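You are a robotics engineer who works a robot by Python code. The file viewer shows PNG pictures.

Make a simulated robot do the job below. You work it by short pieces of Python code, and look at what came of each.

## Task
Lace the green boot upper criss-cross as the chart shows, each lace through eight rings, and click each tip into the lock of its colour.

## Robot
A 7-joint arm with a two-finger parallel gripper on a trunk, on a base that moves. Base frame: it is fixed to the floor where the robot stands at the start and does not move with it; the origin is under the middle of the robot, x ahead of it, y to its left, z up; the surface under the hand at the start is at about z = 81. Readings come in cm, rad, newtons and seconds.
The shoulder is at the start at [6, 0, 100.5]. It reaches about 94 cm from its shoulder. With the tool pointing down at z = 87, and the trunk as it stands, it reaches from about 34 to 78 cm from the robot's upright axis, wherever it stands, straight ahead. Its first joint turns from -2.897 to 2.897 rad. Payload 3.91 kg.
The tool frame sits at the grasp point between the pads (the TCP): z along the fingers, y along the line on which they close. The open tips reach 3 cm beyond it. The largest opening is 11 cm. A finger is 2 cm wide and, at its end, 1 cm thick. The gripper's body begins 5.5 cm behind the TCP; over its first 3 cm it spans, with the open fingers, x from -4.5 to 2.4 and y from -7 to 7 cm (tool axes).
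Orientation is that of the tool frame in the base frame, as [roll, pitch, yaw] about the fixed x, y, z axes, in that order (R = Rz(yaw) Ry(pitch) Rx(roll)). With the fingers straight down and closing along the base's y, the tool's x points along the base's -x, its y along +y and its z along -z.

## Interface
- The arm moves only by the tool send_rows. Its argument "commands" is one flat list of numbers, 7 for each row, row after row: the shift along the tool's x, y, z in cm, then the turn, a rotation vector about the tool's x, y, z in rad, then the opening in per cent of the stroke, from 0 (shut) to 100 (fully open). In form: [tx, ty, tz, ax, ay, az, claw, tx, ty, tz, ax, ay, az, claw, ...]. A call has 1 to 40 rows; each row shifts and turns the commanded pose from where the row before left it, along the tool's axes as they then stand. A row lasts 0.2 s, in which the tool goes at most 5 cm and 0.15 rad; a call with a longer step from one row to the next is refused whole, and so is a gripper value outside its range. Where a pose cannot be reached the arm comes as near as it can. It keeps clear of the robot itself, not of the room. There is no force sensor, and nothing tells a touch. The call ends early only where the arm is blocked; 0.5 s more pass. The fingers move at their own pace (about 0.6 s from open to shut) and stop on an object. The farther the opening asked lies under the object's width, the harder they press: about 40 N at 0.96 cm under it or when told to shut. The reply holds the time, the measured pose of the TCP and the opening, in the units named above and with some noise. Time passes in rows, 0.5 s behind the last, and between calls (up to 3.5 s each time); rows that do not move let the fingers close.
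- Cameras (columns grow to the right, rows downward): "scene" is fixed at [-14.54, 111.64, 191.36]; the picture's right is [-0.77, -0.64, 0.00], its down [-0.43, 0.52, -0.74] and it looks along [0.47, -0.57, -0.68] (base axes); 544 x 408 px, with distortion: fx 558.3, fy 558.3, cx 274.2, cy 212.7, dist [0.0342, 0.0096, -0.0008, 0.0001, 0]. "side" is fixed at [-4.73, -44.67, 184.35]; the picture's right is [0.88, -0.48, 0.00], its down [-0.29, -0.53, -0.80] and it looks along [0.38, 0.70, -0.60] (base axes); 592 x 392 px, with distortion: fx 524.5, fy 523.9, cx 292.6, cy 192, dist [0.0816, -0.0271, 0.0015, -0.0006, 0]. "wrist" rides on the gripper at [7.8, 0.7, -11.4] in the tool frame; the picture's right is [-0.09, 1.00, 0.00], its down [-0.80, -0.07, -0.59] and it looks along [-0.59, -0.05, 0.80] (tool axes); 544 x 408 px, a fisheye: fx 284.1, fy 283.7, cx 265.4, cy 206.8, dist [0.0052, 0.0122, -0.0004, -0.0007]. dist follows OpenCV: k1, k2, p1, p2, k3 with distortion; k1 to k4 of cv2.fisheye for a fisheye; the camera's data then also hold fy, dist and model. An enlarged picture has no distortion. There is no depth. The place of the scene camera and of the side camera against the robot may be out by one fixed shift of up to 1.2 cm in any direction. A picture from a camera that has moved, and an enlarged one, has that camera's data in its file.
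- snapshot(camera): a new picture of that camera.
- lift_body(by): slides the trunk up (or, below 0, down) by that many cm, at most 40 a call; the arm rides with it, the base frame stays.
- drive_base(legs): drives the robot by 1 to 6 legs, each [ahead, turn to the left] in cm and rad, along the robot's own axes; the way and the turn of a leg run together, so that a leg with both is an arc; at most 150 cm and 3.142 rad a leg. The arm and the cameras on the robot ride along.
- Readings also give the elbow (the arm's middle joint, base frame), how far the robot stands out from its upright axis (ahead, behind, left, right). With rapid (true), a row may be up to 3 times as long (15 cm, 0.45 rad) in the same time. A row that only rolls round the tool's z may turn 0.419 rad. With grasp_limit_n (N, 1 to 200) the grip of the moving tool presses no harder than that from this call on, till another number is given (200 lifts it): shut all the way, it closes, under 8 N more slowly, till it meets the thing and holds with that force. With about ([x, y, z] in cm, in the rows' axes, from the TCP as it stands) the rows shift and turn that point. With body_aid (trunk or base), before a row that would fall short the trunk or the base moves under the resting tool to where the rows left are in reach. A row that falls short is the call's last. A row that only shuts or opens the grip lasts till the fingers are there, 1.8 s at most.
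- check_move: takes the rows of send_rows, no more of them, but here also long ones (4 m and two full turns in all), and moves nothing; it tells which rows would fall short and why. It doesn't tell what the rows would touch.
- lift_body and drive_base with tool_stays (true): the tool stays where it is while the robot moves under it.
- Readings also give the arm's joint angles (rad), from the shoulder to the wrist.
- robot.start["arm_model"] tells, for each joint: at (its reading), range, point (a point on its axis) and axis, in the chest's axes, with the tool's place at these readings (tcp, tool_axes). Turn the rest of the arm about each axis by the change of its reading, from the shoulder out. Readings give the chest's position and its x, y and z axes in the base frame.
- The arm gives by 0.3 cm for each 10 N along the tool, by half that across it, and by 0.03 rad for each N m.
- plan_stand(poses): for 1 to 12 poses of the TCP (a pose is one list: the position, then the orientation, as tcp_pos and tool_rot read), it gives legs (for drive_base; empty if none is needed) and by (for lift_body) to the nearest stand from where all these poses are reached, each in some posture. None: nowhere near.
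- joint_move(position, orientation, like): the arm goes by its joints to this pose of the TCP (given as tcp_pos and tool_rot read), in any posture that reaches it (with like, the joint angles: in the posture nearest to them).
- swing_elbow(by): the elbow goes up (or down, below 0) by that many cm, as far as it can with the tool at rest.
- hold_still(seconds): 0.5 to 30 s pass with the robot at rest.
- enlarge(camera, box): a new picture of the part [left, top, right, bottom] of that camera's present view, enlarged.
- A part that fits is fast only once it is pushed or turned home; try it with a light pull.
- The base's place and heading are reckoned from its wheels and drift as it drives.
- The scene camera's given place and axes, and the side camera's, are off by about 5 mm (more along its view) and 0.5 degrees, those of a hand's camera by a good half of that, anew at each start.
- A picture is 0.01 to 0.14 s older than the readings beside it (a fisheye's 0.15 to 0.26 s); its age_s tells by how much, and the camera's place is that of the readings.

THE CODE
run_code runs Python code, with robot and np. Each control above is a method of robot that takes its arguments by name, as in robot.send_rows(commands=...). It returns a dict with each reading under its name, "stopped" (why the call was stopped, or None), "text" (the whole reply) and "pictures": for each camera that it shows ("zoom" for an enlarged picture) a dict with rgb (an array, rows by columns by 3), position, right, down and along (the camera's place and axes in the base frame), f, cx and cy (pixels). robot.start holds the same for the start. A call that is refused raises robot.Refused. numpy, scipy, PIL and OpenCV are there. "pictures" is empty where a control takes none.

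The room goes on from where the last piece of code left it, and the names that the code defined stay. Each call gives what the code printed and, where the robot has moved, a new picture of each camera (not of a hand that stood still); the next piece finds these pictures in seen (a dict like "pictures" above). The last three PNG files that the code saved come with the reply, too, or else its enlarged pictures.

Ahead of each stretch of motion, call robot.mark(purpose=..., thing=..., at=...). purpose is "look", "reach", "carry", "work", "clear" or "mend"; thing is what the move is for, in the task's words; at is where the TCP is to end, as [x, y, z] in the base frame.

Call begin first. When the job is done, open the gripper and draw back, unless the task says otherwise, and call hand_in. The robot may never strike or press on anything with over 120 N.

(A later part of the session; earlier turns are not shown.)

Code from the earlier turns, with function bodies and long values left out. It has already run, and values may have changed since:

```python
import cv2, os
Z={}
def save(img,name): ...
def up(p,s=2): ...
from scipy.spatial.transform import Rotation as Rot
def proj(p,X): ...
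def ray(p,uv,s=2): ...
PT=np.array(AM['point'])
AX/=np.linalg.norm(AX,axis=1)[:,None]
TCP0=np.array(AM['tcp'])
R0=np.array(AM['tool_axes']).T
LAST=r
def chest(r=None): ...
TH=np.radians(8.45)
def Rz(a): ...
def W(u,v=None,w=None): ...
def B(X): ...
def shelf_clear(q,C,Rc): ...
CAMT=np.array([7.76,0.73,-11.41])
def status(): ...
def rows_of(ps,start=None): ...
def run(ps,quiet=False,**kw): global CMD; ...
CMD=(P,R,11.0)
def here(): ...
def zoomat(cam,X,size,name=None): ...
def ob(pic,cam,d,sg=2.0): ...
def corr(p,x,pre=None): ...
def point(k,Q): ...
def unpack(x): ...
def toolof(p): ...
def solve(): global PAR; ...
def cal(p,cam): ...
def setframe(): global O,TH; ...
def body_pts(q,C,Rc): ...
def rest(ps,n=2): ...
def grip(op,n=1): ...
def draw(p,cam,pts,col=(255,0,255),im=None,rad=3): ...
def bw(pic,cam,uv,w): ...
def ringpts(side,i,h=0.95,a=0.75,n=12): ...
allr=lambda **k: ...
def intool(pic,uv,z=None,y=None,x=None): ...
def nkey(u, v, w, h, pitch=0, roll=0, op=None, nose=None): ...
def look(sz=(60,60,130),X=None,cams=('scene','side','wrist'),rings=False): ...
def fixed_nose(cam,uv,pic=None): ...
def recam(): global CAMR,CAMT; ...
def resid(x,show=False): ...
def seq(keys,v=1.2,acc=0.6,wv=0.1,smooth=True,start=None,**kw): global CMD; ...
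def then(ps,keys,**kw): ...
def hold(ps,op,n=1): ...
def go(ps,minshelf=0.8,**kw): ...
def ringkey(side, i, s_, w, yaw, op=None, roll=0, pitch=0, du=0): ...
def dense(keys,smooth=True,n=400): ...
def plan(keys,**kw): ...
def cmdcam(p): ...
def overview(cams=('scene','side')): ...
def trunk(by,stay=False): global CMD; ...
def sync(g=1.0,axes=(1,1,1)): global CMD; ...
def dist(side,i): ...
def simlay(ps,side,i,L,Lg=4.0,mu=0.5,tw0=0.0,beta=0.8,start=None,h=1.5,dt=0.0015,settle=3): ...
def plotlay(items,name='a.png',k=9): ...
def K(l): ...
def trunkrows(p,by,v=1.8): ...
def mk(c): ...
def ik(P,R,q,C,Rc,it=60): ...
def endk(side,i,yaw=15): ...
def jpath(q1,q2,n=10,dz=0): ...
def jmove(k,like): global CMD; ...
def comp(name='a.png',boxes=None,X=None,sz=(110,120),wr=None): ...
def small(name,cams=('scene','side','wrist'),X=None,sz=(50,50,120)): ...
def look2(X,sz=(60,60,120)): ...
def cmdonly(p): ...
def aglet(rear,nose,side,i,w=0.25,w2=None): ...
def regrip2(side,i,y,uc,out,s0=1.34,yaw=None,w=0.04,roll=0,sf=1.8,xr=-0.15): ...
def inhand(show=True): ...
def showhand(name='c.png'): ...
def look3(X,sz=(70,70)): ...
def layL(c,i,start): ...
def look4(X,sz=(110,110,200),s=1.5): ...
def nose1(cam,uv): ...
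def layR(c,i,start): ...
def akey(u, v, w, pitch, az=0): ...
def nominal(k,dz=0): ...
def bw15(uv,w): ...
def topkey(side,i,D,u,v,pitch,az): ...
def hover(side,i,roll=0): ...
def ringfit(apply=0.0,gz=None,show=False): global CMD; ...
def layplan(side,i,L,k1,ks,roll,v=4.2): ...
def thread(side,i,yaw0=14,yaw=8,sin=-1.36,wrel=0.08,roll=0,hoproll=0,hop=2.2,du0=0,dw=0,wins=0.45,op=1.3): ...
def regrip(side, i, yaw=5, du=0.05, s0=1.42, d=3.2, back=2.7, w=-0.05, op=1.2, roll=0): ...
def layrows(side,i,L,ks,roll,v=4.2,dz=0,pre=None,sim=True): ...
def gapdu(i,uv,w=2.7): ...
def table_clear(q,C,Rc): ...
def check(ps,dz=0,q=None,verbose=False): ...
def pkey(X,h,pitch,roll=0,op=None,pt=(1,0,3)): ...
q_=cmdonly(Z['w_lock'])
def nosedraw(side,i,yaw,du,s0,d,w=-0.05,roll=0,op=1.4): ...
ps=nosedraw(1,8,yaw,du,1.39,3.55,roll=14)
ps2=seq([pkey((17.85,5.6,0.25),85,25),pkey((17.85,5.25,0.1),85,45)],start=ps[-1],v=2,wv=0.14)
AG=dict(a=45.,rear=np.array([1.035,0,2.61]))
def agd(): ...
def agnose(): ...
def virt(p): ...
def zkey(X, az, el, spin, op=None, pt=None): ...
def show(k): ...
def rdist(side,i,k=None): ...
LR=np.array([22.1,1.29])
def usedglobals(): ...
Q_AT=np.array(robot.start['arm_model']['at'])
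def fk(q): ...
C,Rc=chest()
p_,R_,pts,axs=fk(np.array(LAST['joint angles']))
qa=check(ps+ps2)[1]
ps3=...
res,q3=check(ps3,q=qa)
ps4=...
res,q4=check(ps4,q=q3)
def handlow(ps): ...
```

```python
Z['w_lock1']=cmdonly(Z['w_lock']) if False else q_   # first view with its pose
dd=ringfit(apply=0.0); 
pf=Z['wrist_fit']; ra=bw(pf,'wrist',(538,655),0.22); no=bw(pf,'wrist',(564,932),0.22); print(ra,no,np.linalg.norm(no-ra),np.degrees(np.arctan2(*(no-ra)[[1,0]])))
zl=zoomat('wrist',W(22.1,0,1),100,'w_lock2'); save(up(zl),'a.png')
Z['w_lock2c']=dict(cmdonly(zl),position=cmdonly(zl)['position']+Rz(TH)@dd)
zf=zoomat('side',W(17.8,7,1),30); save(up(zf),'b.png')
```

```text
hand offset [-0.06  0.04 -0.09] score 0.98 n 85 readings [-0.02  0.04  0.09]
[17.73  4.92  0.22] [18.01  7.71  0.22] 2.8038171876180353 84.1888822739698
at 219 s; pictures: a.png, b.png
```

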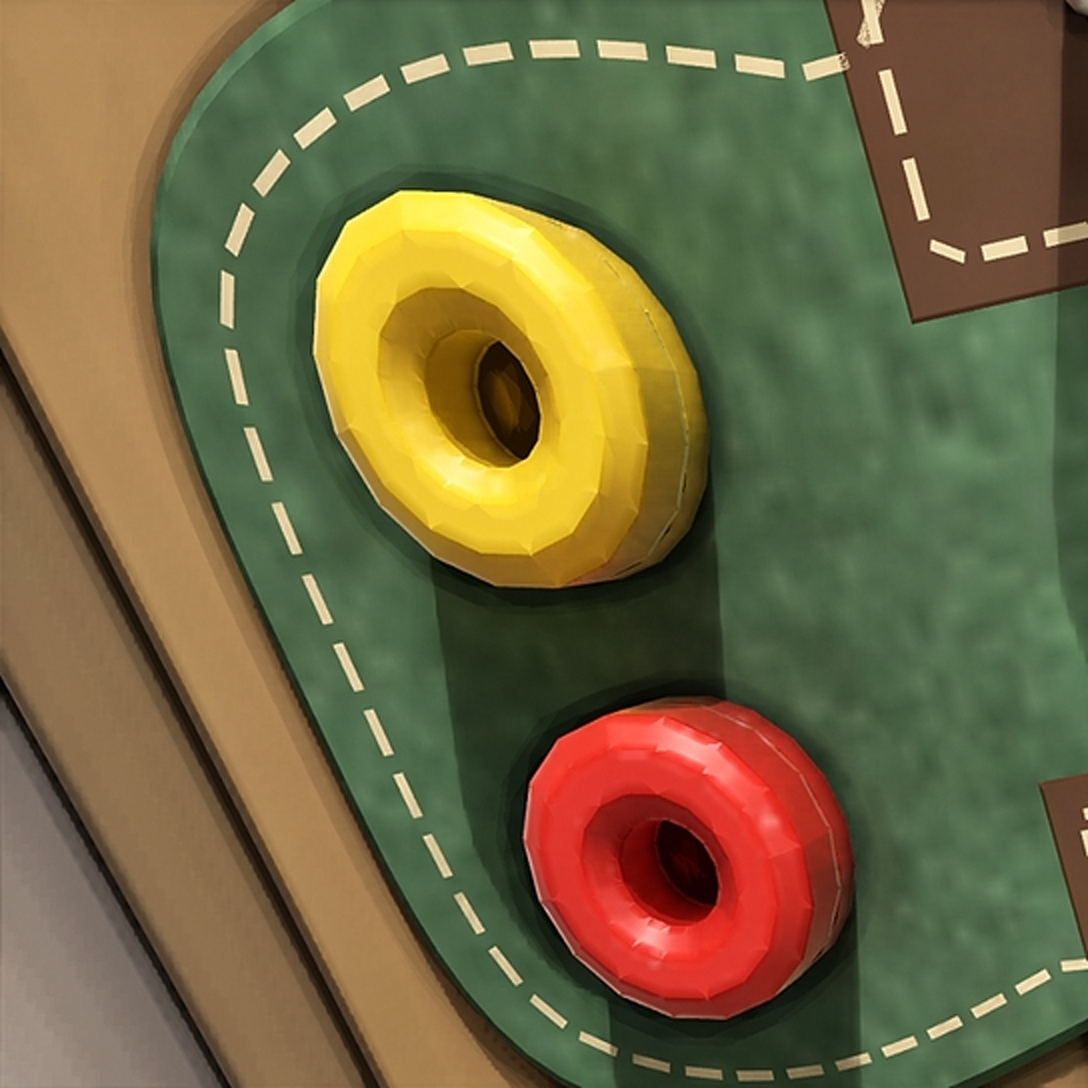

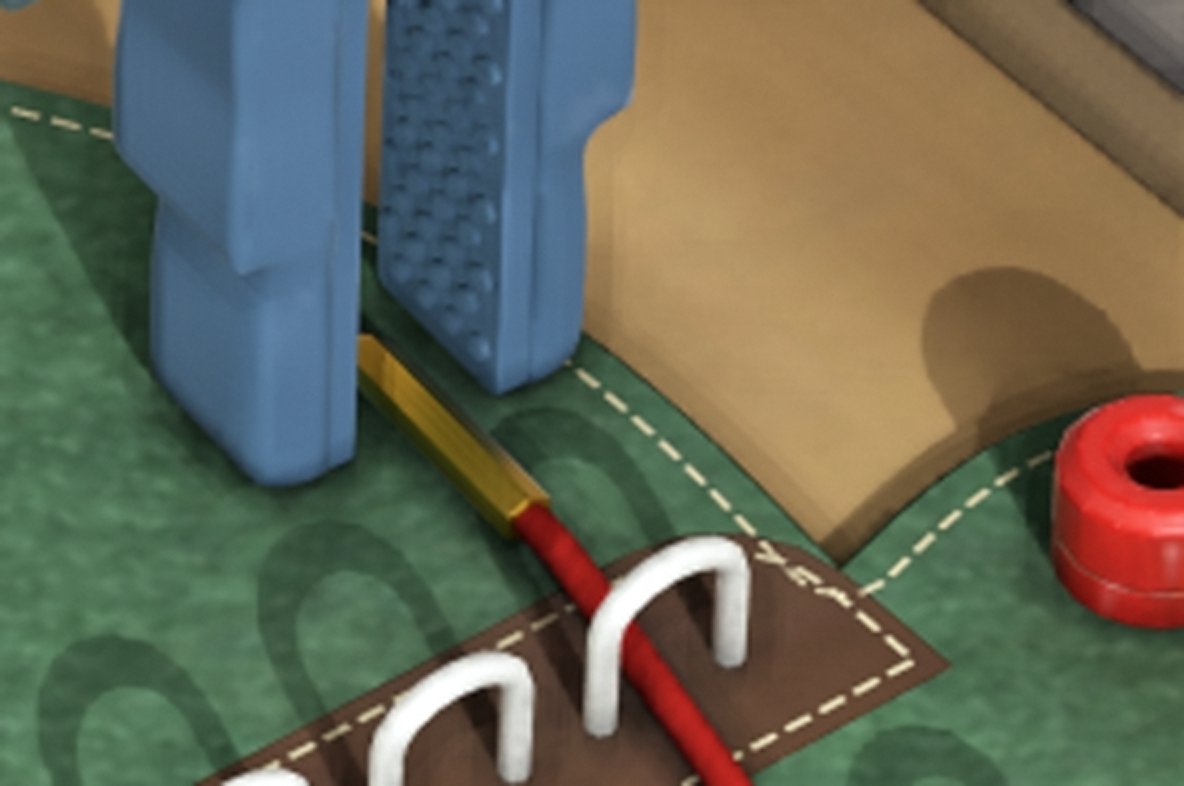

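```python
CMD=(CMD[0]+0.8*(Rz(TH)@np.array([dd[0],dd[1],0.03])),CMD[1],CMD[2])
def tiltgrip(Xc,h,w=-0.05):
    Xc=np.array(Xc); d=np.array([np.cos(np.radians(h)),np.sin(np.radians(h))])
    ps=seq([pkey((*(Xc+0.7*d),0.3),h,20),pkey((*(Xc+0.05*d),0.3),h,43),pkey((*Xc,w),h,45)],v=1.5,acc=0.5,wv=0.13)
    return hold(rest(ps,2),0,2)
ps=tiltgrip((17.76,5.18),84.5); print(handlow(ps))
robot.mark(purpose='reach',thing='red lace tip: tilted grip on its rear end for the lock',at=[float(x) for x in ps[-1][0]])
go(ps,minshelf=1.5)
look4(W(17.8,5.5,0.3),(40,40,90),s=2)
```

```text
(array([8.5, 8.3, 8. , 7.5, 6.9, 5.6, 4.3, 3.3, 3.3, 3.3, 3.3, 3.3]), array([ 0.1,  0.2,  0.3,  0.3,  0.3,  0.3,  0.3, -0. , -0. , -0. , -0. , -0. ]))
rows 12 ikerr 0.00 shelf 2.2 wall 2.2 dq 0.12 lim 0.48 q6min 1.25 q end [ 0.4   0.39  0.18  1.45  0.75  1.25 -1.64]
table clearance 2.8
t 222.1 stop None tipB [18.12  5.97  0.75] err [0.28 0.08 0.09] rd [ 0.06 -0.    0.14] rot err [0.004, -0.002, -0.006] w 0.45 q [ 0.41  0.4   0.18  1.45  0.75  1.26 -1.64] chest z 70.48 shelf [6.8 2.8]
at 222 s; pictures: scene, wrist, side, a.png, c.png
```

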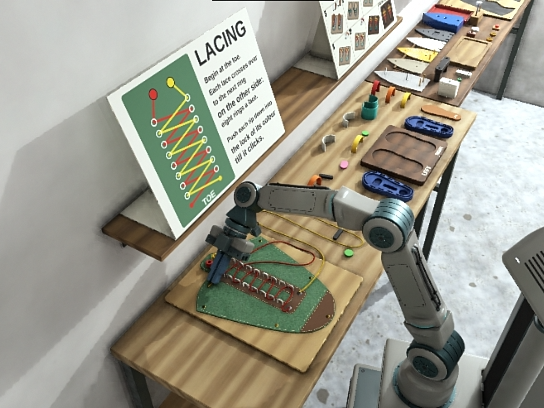

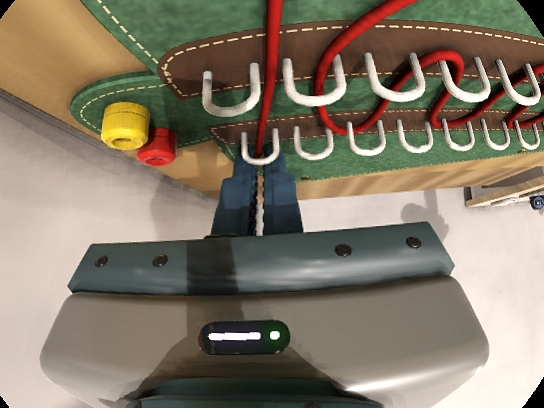

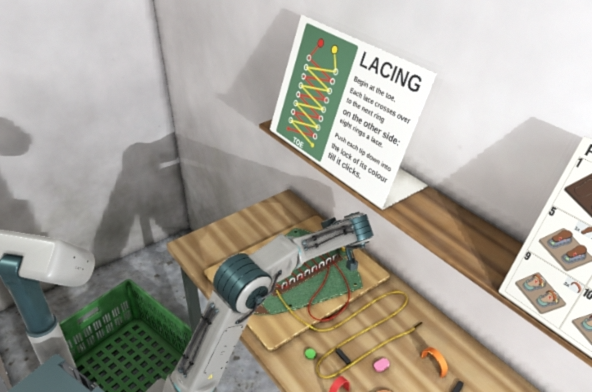

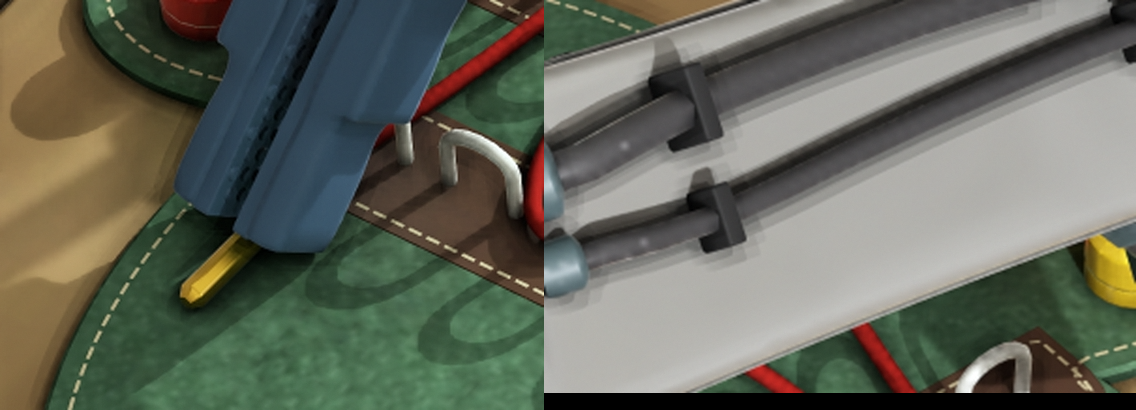

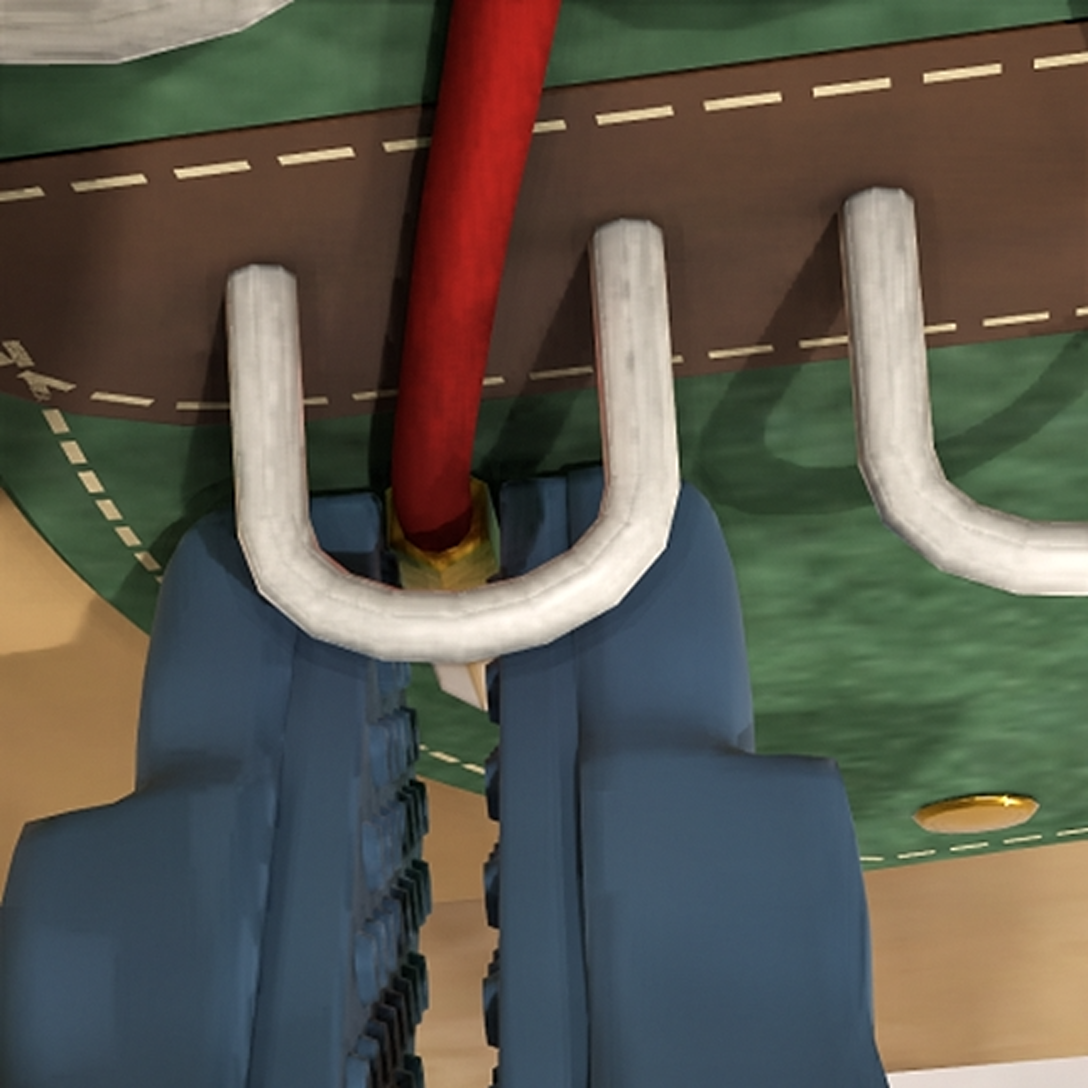

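```python
sync(0.6)
ps=seq([zkey((18.2,12,1.5),84,44,0),zkey((18.5,27,6.5),68,35,0),zkey((17.5,49.3,16),53,24,0)],v=4.6,acc=0.7,v1=0.5); print(rdist(1,8,ps[-1]))
robot.mark(purpose='work',thing='red lace: pull it through the left ring 8',at=[float(x) for x in ps[-1][0]])
go(rest(ps,1),minshelf=1.5)
look3(W(16,0,0.5),(70,70))
zw=zoomat('wrist',CMD[0]+CMD[1]@np.array([0.3,0,3.3]),90,'wrist'); save(up(zw),'c.png')
zs=zoomat('scene',CMD[0]+CMD[1]@np.array([0.3,0,3.3]),50,'scene_h'); save(up(zs),'b.png')
```

```text
46.9220330778418
rows 16 ikerr 0.00 shelf 5.0 wall 2.8 dq 0.16 lim 0.76 q6min 0.49 q end [-0.59  0.58 -0.13  0.92  0.34  0.51 -0.29]
table clearance 4.9
t 225.6 stop None tipB [16.32 47.8  15.44] err [-0.12 -0.11 -0.37] rd [-0.15 -0.01 -0.26] rot err [-0.001, 0.001, -0.001] w 0.45 q [-0.58  0.58 -0.12  0.93  0.33  0.51 -0.29] chest z 70.48 shelf [6.5 9. ]
at 226 s; pictures: scene, wrist, side, a.png, c.png, b.png
```

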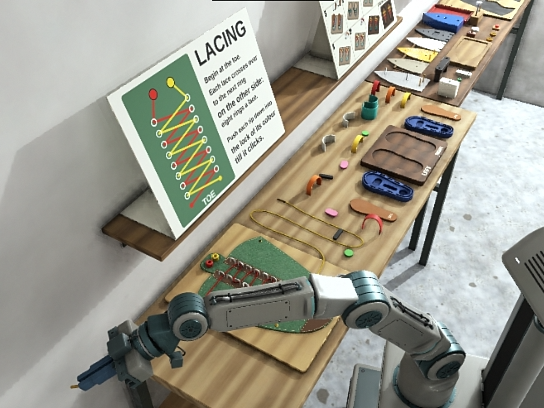

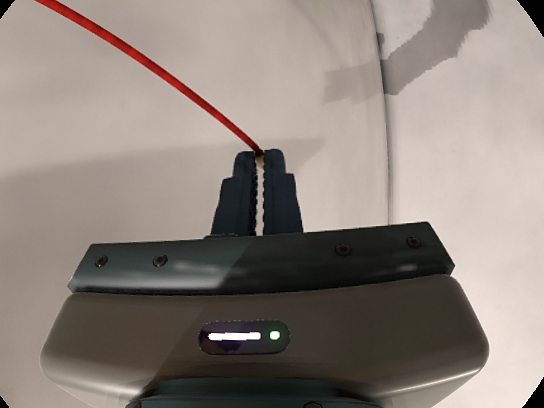

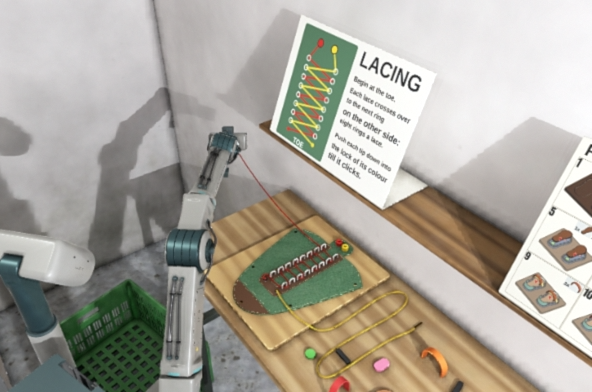

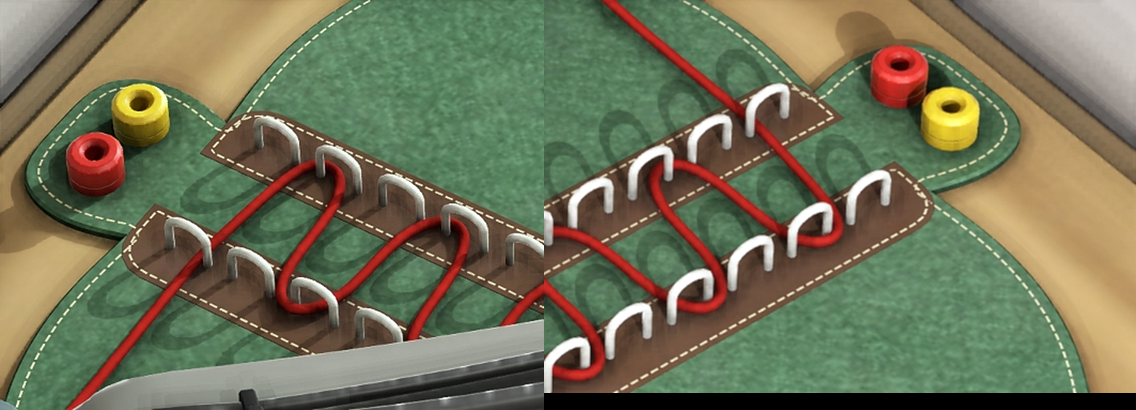

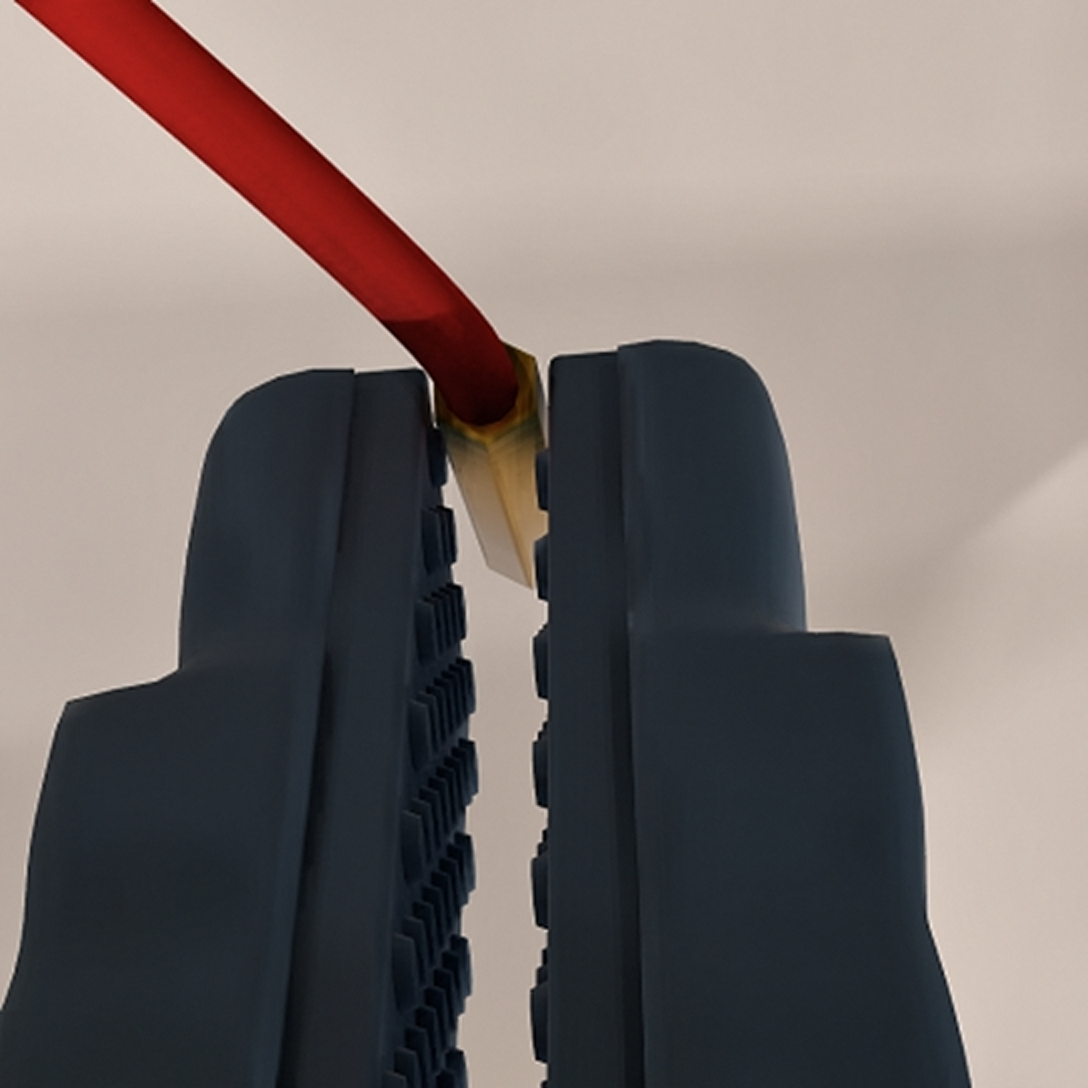

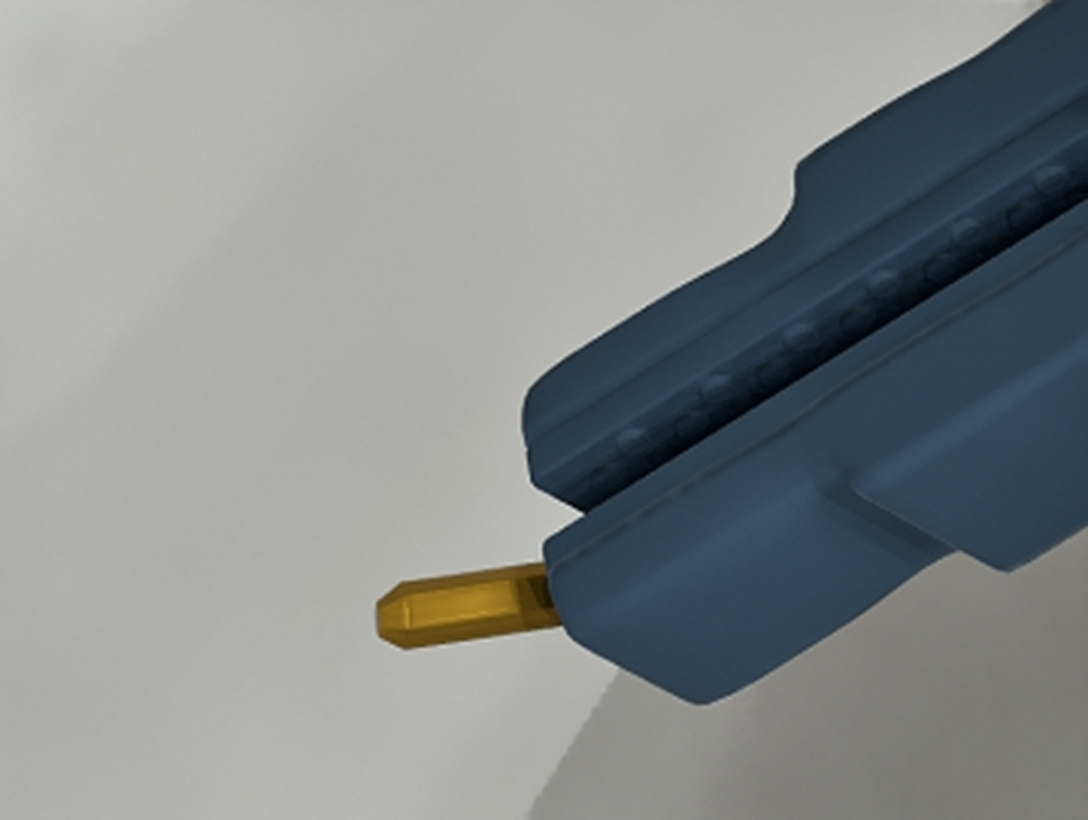

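```python
def relfit(pic,cam,refs,uvs):
    # shift of the pad corners in the picture -> corrected camera
    c=cal(pic,cam); P,R=CMD[:2]; pr=proj(c,np.array([P+R@np.array(r) for r in refs]))*2+.5; d=(np.array(uvs)-pr); print('proj',pr.round(0).tolist(),'shift',d.round(0).tolist()); return c,d.mean(0)
c_,sh_=relfit(Z['scene_h'],'scene',[(-1,0.225,3),(-1,-0.225,3)],[(545,545),(533,483)])
P,R=CMD[:2]; print('view dir in tool',R.T@(P-c_['position'])/np.linalg.norm(P-c_['position']))
for a in (40,45,50):
    AG['a']=a; print(a,proj(c_,P+R@agnose())*2+.5+sh_)
AG['a']=45.
cw=cal(cmdonly(Z['wrist']),'wrist')
for nm,pt in (('corner+',(1,0.225,3)),('corner-',(1,-0.225,3)),('rear',AG['rear']),('ridge end',AG['rear']+2.45*agd()+0.26*np.array([-.707,0,-.707])),('ridge start',AG['rear']+0.26*np.array([-.707,0,-.707]))):
    print(nm,proj(cw,P+R@np.array(pt))*2+.5)
# locks from two views
def tri(rs):
    A=np.zeros((3,3)); b=np.zeros(3)
    for o,d in rs: M=np.eye(3)-np.outer(d,d)/(d@d); A+=M; b+=M@o
    X=np.linalg.solve(A,b); return B(X),[round(float(np.linalg.norm(np.cross(X-o,d/np.linalg.norm(d)))),3) for o,d in rs]
for nm,u1,u2 in (('red',(500,848),(659,865)),('yellow',(327,280),(464,391))):
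    print(nm,tri([ray(cal(Z['w_lock1'],'wrist'),u1),ray(cal(Z['w_lock2c'],'wrist'),u2)]),[bw(Z['w_lock2c'],'wrist',u2,w_) for w_ in (1.3,1.45)])
```

```text
proj [[484.0, 519.0], [477.0, 474.0]] shift [[61.0, 26.0], [56.0, 9.0]]
view dir in tool [ 0.71 -0.57  0.41]
40 [400.82 597.02]
45 [395.58 614.38]
50 [392.93 631.37]
corner+ [533.13 348.61]
corner- [438.77 356.4 ]
rear [483.86 381.65]
ridge end [524.62 583.01]
ridge start [487.25 435.37]
red (array([21.86,  1.16,  1.7 ]), [0.006, 0.006]) [array([22.03,  1.21,  1.3 ]), array([21.97,  1.19,  1.45])]
yellow (array([21.99, -1.32,  1.49]), [0.024, 0.024]) [array([22.06, -1.32,  1.3 ]), array([22.  , -1.31,  1.45])]
at 226 s; pictures: none, as the robot has not moved
```

```python
LR=np.array([22.07,1.26]); LY=np.array([22.08,-1.32]); AG['rear']=np.array([0.99,0,2.66]); 
def agnose(): return AG['rear']+2.8*agd()
def lockvis(k,Lk,r=0.5):
    P,R=k[:2]; a=np.linspace(0,6.28,16,endpoint=False); X=(np.array([W(Lk[0]+r*np.cos(t),Lk[1]+r*np.sin(t),1.35) for t in a])-P)@R; ok=np.ones(16,bool)
    for t in np.linspace(0.1,1,120):
        x=CAMT+(X-CAMT)*t; ok&=~((np.abs(x[:,0])<1.05)&(x[:,2]<3)&(np.abs(x[:,1])<np.where(x[:,2]>1.2,1.3,1.85)))&~((x[:,0]<2.4)&(x[:,2]<-5.5))
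    return ok.mean()
for X in ((22.07,1.26,2.0),(22.07,1.26,1.6),(21.5,0.7,2.0),(21.2,0.6,2.2),(20.5,2.0,2.4),(20.3,2.6,2.4),(19.8,3.2,2.6),(20.5,3.5,2.6),(22,4.5,2.6)):
    k=zkey(X,45,45,180); print(X,lockvis(k,LR),lockvis(k,LR,0.95),lockvis(k,LY),lockvis(k,LY,.95))
```

```text
(22.07, 1.26, 2.0) 0.0 0.0 0.0 0.25
(22.07, 1.26, 1.6) 0.0 0.0 0.0 0.3125
(21.5, 0.7, 2.0) 0.0 0.3125 0.0 0.3125
(21.2, 0.6, 2.2) 0.1875 0.3125 0.25 0.375
(20.5, 2.0, 2.4) 0.3125 0.375 1.0 1.0
(20.3, 2.6, 2.4) 0.6875 0.625 1.0 1.0
(19.8, 3.2, 2.6) 1.0 0.8125 1.0 1.0
(20.5, 3.5, 2.6) 0.75 0.625 1.0 1.0
(22, 4.5, 2.6) 0.375 0.4375 0.6875 0.5625
at 226 s; pictures: none, as the robot has not moved
```

```python
ps=seq([zkey((19.5,41,15),50,27,35),zkey((22.3,26,10),48,33,80),zkey((22.4,13,6.5),46,40,128),zkey((21.0,5.8,3.6),45,44,166),zkey((20.3,2.9,2.6),45,45,180)],v=4.2,acc=0.8)
print(handlow(ps)); res,q=check(ps); print(res[:,1].round(1),res[:,2].round(1))
robot.mark(purpose='carry',thing='red lace tip to the red lock',at=[float(x) for x in zkey((*LR,1.6),45,45,180)[0]])
go(rest(ps,2),minshelf=1.5)
look4(W(21.3,1.5,2),(50,50,130),s=2)
```

```text
(array([12.1, 12.1, 12.1, 12.1, 12.2, 12.3, 12.5, 12.8, 13.1, 12.7, 12. , 11.4, 10.8, 10.2,  9.7,  9.4,  9.2,  9.1,  8.9,  8.4,  8.1,  7.8,  7.5,
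        7.3,  7.2,  7. ,  6.9,  6.8,  6.8,  6.8,  6.8,  6.9,  7. ,  7.1,  7.2,  7.3,  7.3]), array([14.9, 14.8, 14.7, 14.6, 14.4, 14.1, 13.9, 13.7, 13.4, 13. , 12.5, 11.9, 11.3, 10.7, 10.1,  9.7,  9.3,  9.1,  8.8,  8.4,  8.1,  7.8,  7.5,
        7.1,  6.8,  6.5,  6.2,  5.8,  5.5,  5.2,  4.9,  4.6,  4.3,  4.1,  3.9,  3.8,  3.8]))
rows 37 ikerr 0.00 shelf 2.7 wall 3.9 dq 0.08 lim 0.89 q6min 0.50 q end [-0.31  0.19 -0.64  1.66  0.86  0.88  1.96]
[6.4 6.2 5.9 5.7 5.4 5.3 5.2 5.1 5.1 5.  4.  2.7 2.9 3.5 4.1 4.3 4.1 4.1 4.  3.9 3.8 3.7 3.6 3.5 3.4 3.5 3.7 3.9 4.1 4.3 4.4 4.6 4.9 5.1 5.3 5.4 5.4] [9.  8.8 8.7 8.5 8.4 8.3 8.2 8.2 8.2 8.3 8.3 8.4 8.6 8.7 7.8 6.9 6.3 5.7 5.3 4.9 4.5 4.2 4.  3.9 3.9 4.  4.3 4.7 5.  4.9 4.9 5.  5.1 5.3 5.5 5.6 5.6]
rows 39 ikerr 0.00 shelf 2.7 wall 3.9 dq 0.08 lim 0.89 q6min 0.50 q end [-0.31  0.19 -0.64  1.66  0.86  0.88  1.96]
t 233.9 stop None tipB [19.83  2.54  4.25] err [-0.14 -0.03 -0.21] rd [ 0.   -0.15 -0.2 ] rot err [0.0, -0.002, 0.002] w 0.45 q [-0.31  0.2  -0.64  1.66  0.86  0.88  1.95] chest z 70.5 shelf [5.5 5.5]
at 234 s; pictures: scene, wrist, side, a.png, c.png
```

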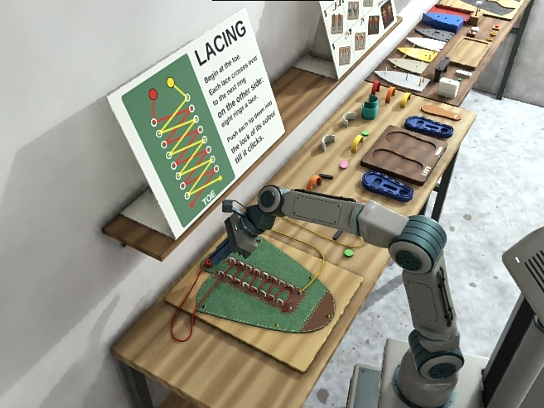

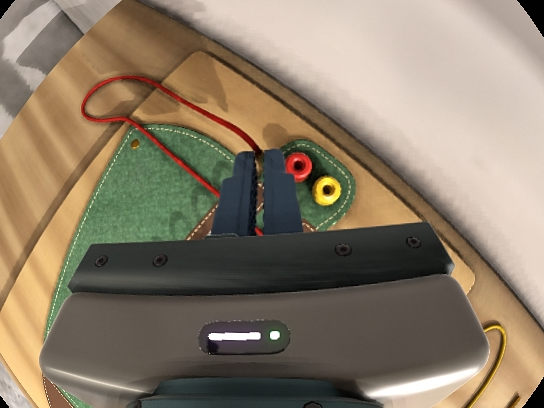

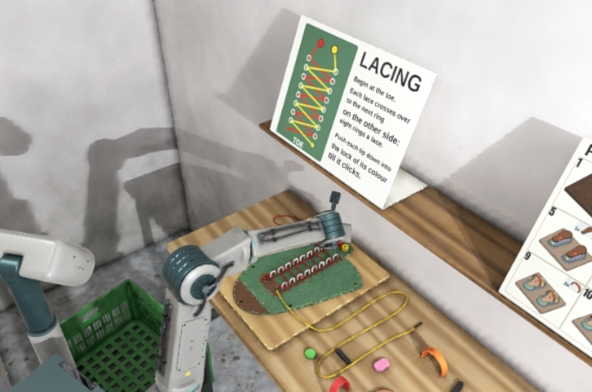

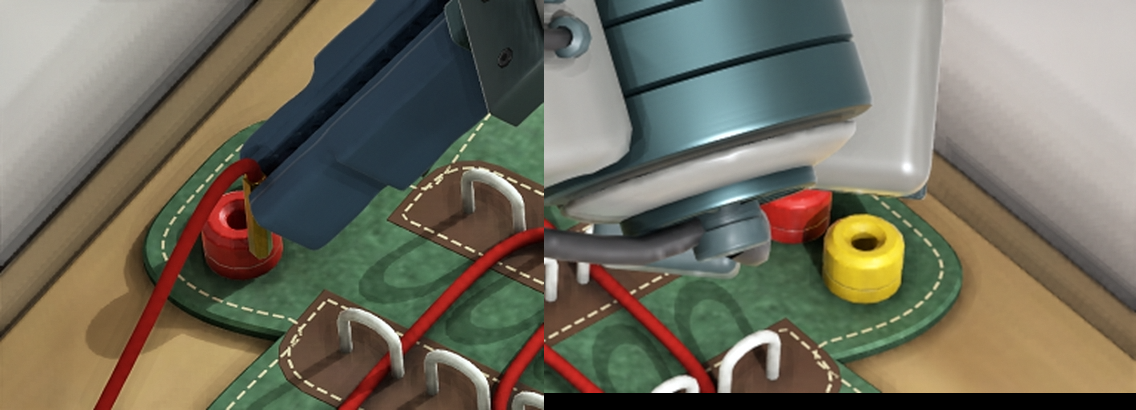

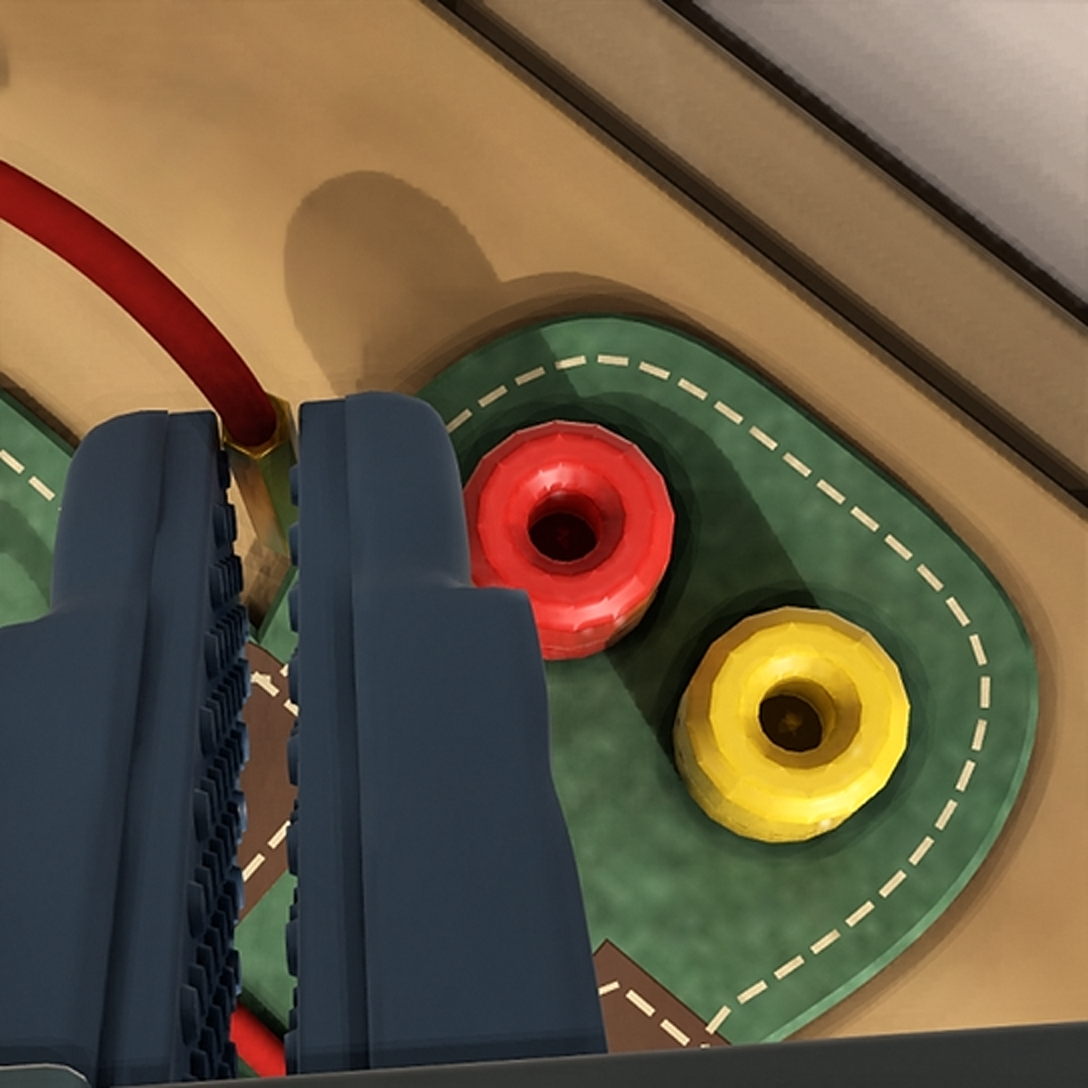

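```python
pw=cmdonly(Z['wrist'])
for w_ in (1.3,1.5): print(w_,bw(pw,'wrist',(569,518),w_),bw(pw,'wrist',(802,707),w_))
Pm,_=here(); print('readings',B(Pm)-B(CMD[0]))
# the tip in the wrist picture
cw=cal(pw,'wrist'); P,R=CMD[:2]
for nm,pt in (('corner+',(1,0.225,3)),('corner-',(1,-0.225,3)),('rear',AG['rear']),('ridge end',AG['rear']+2.5*agd()+0.26*np.array([-.707,0,-.707]))):
    print(nm,proj(cw,P+R@np.array(pt))*2+.5)
zs=zoomat('scene',W(21,2.3,2.5),32,'scene_h'); cs=cal(zs,'scene'); im=up(zs).copy()
for X in [P+R@AG['rear'],P+R@agnose(),W(*LR,1.35),W(*LR,0),P+R@np.array([1,-0.225,3]),P+R@np.array([-1,-0.225,3]),P+R@np.array([1,0.225,3])]:
    u=proj(cs,X)*2+.5; print(u.round(0)); cv2.circle(im,(int(u[0]),int(u[1])),4,(0,255,255),-1)
save(im,'b.png')
```

```text
1.3 [22.28  1.42  1.3 ] [22.29 -1.19  1.3 ]
1.5 [22.23  1.39  1.5 ] [22.23 -1.19  1.5 ]
readings [-0.14 -0.03 -0.21]
corner+ [287.64 396.68]
corner- [224.47 401.9 ]
rear [255.43 421.59]
ridge end [282.94 557.23]
[508. 282.]
[533. 513.]
[486. 404.]
[498. 512.]
[484. 327.]
[669. 413.]
[475. 287.]
at 234 s; pictures: b.png
```

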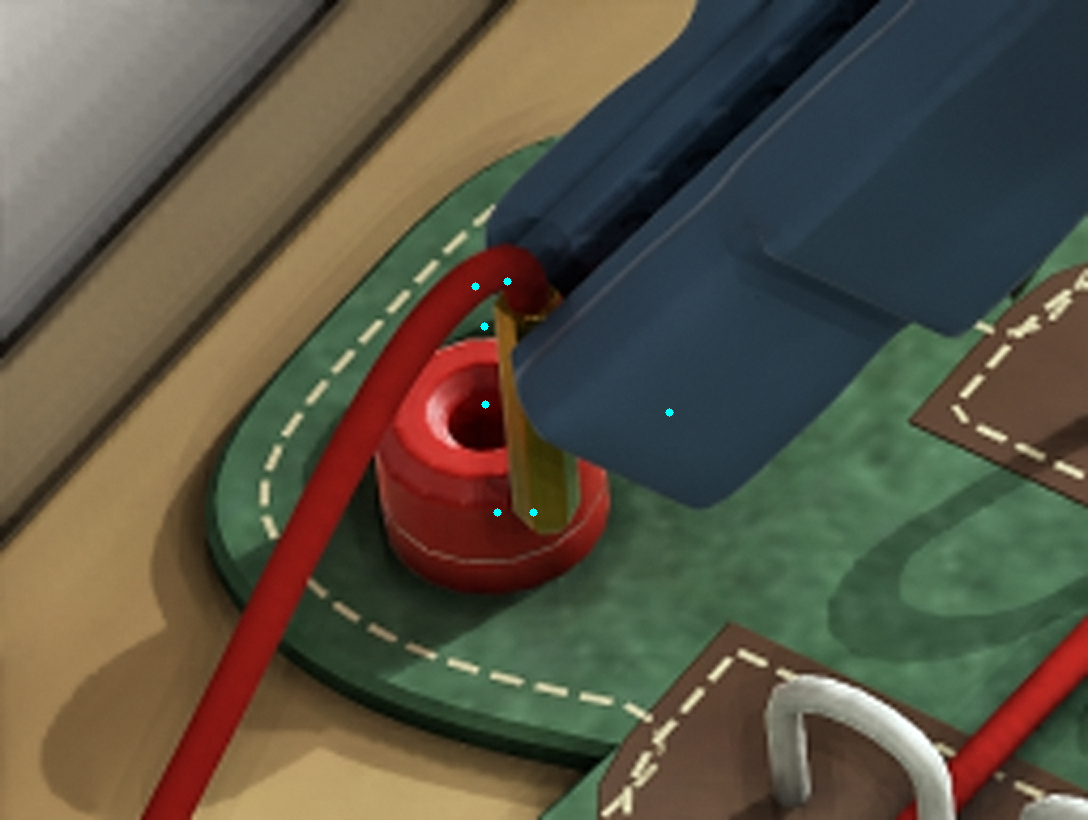

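```python
TG=np.array([22.2,1.37])
ps=seq([zkey((21.7,1.75,2.35),45,45,180),zkey((*TG,1.85),45,45,180)],v=1.0,acc=0.4)
go(rest(ps,2),minshelf=1.5)
def lockview(Lk,cam='scene'):
    P,R=CMD[:2]; zs=zoomat(cam,W(*Lk,2.2),32,'lk'); cs=cal(zs,cam); im=up(zs).copy()
    for X in [P+R@AG['rear'],P+R@agnose(),W(*Lk,1.35),W(*Lk,0)]:
        u=proj(cs,X)*2+.5; print(u.round(0),end=' '); cv2.circle(im,(int(u[0]),int(u[1])),3,(0,255,255),-1)
    save(im,'b.png'); Pm,_=here(); print('readings',B(Pm)-B(CMD[0]),B(LAST['tcp_pos'])-B(CMD[0]))
    zw=zoomat('wrist',W(*Lk,1.3),110,'wrist'); im=up(zw).copy(); cw=cal(cmdonly(zw),'wrist')
    for L_ in (LR,LY):
        for t in np.linspace(0,6.28,24,endpoint=False):
            for r_,w_ in((0.5,1.35),(0.97,1.2)):
                u=proj(cw,W(L_[0]+r_*np.cos(t),L_[1]+r_*np.sin(t),w_)+Rz(TH)@OFF)*2+.5; cv2.circle(im,(int(u[0]),int(u[1])),2,(0,255,255),-1)
    save(im,'c.png')
OFF=np.array([0.16,0.13,0.2]); lockview(LR)
```

```text
rows 6 ikerr 0.00 shelf 5.2 wall 3.7 dq 0.02 lim 0.92 q6min 0.90 q end [-0.26  0.25 -0.64  1.62  0.92  0.92  1.9 ]
t 235.2 stop None tipB [21.78  1.36  3.63] err [-0.09  0.32 -0.07] rd [-0.   -0.02 -0.13] rot err [-0.0, -0.003, -0.001] w 0.45 q [-0.26  0.26 -0.64  1.62  0.92  0.92  1.9 ] chest z 70.5 shelf [5.6 3.7]
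[466. 230.] [492. 460.] [517. 498.] [529. 606.] readings [-0.09  0.32 -0.07] [-0.   -0.02 -0.13]
at 235 s; pictures: scene, wrist, side, b.png, c.png
```

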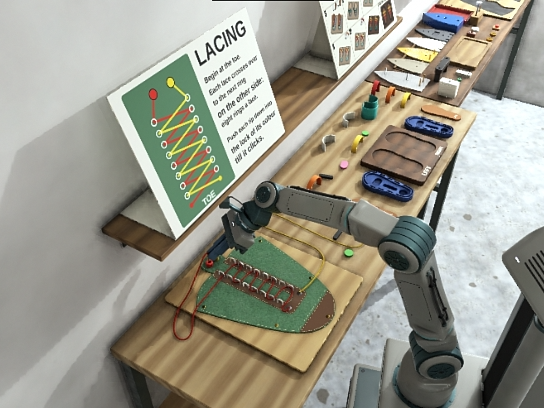

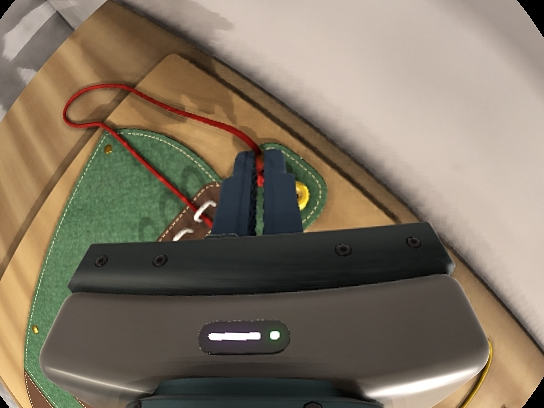

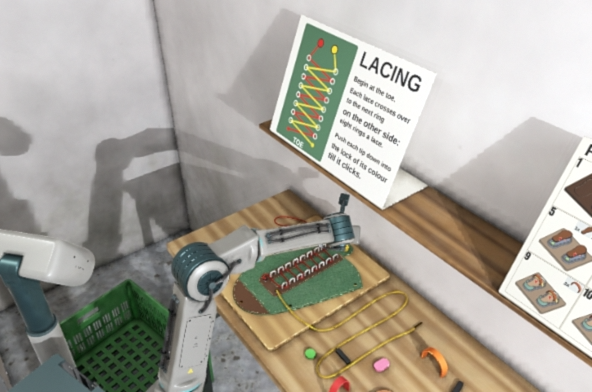

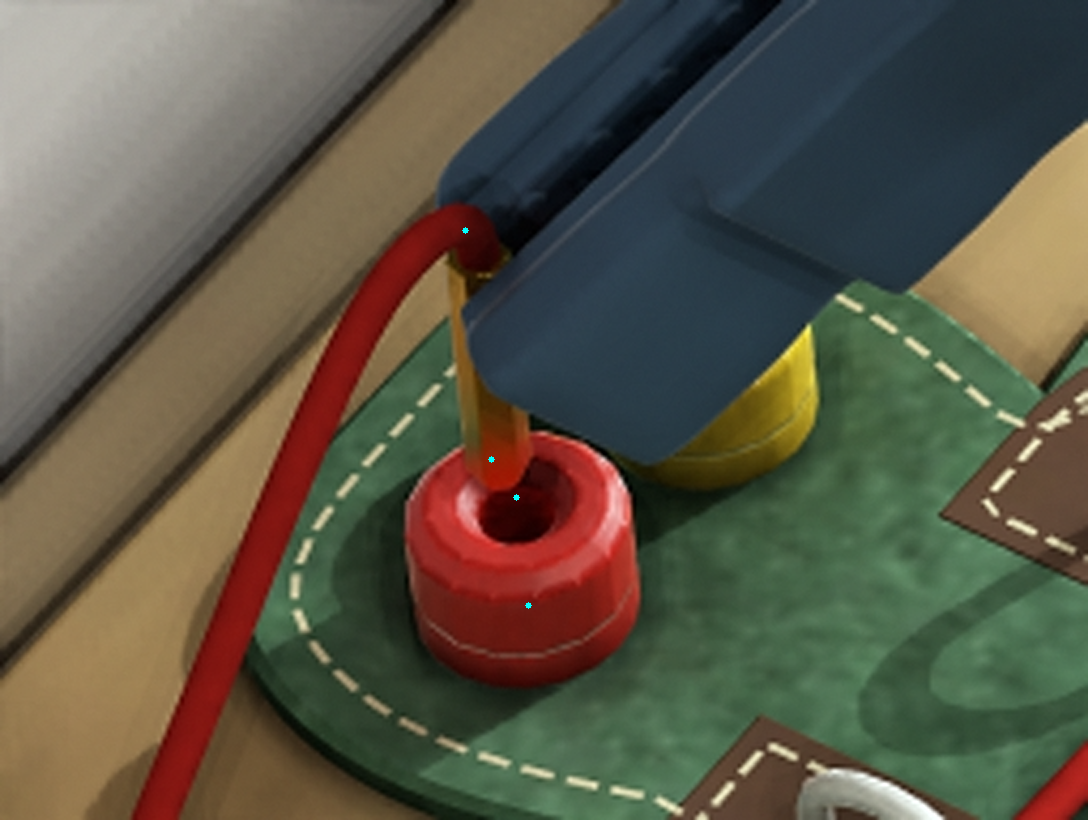

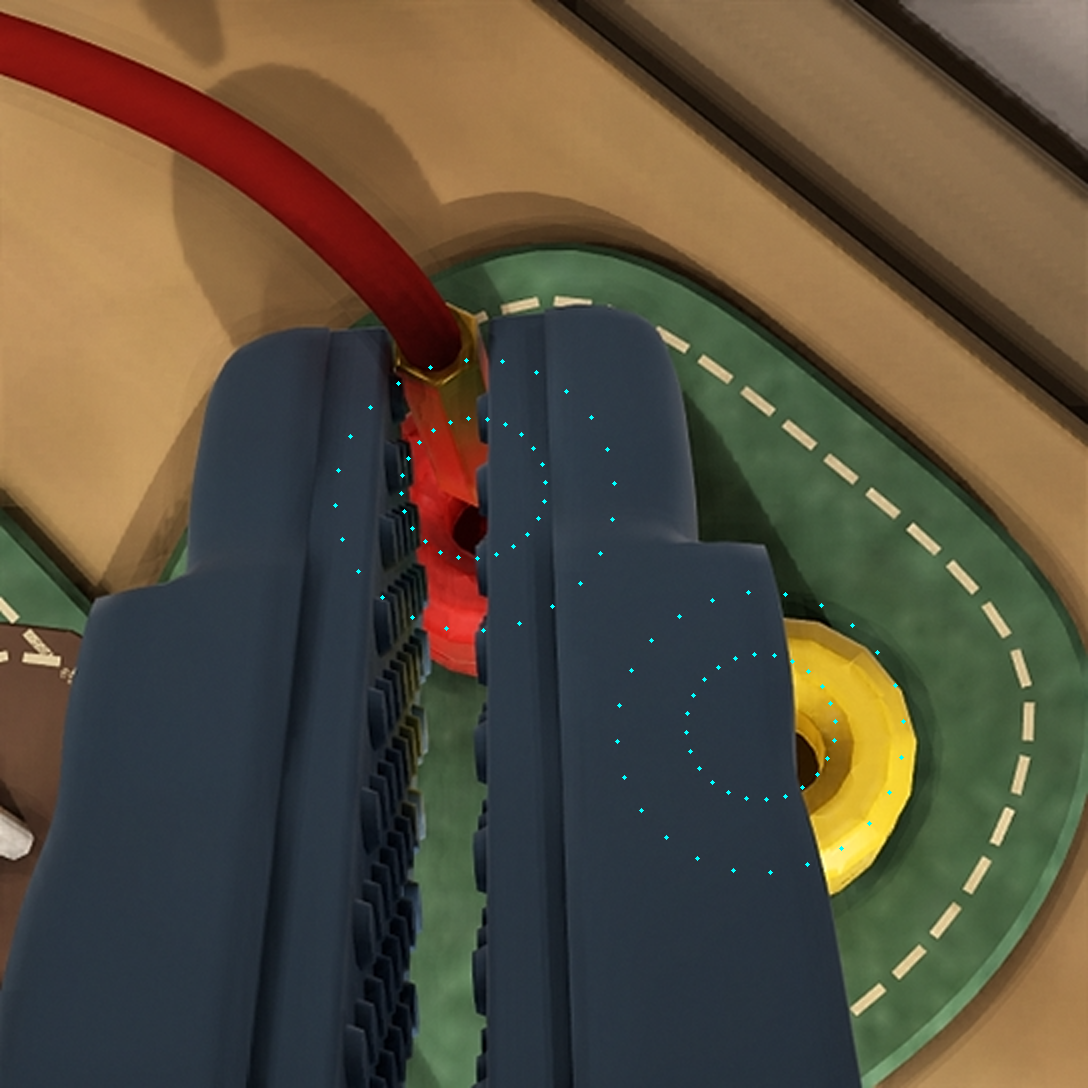

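```python
TG=np.array([22.16,1.20])
ps=seq([zkey((*TG,1.6),45,45,180),zkey((*TG,1.1),45,45,180),zkey((*TG,0.15),45,45,180)],v=0.35,acc=0.2,smooth=False)
robot.mark(purpose='work',thing='red lace tip: push it into the red lock',at=[float(x) for x in ps[-1][0]])
go(rest(ps,1),minshelf=1.5)
OFF=np.array([0.09,-0.06,0.1]); lockview(LR)
```

```text
rows 7 ikerr 0.00 shelf 5.7 wall 3.8 dq 0.01 lim 0.91 q6min 0.89 q end [-0.25  0.26 -0.63  1.66  0.95  0.89  1.85]
t 236.7 stop None tipB [21.76  0.94  2.29] err [-0.08  0.06  0.27] rd [-0.07  0.07  0.21] rot err [0.001, 0.004, 0.001] w 0.45 q [-0.24  0.26 -0.63  1.66  0.95  0.9   1.85] chest z 70.5 shelf [7.  3.8]
[498. 359.] [523. 585.] [517. 498.] [529. 606.] readings [-0.08  0.06  0.27] [-0.07  0.07  0.21]
at 237 s; pictures: scene, wrist, side, b.png, c.png
```

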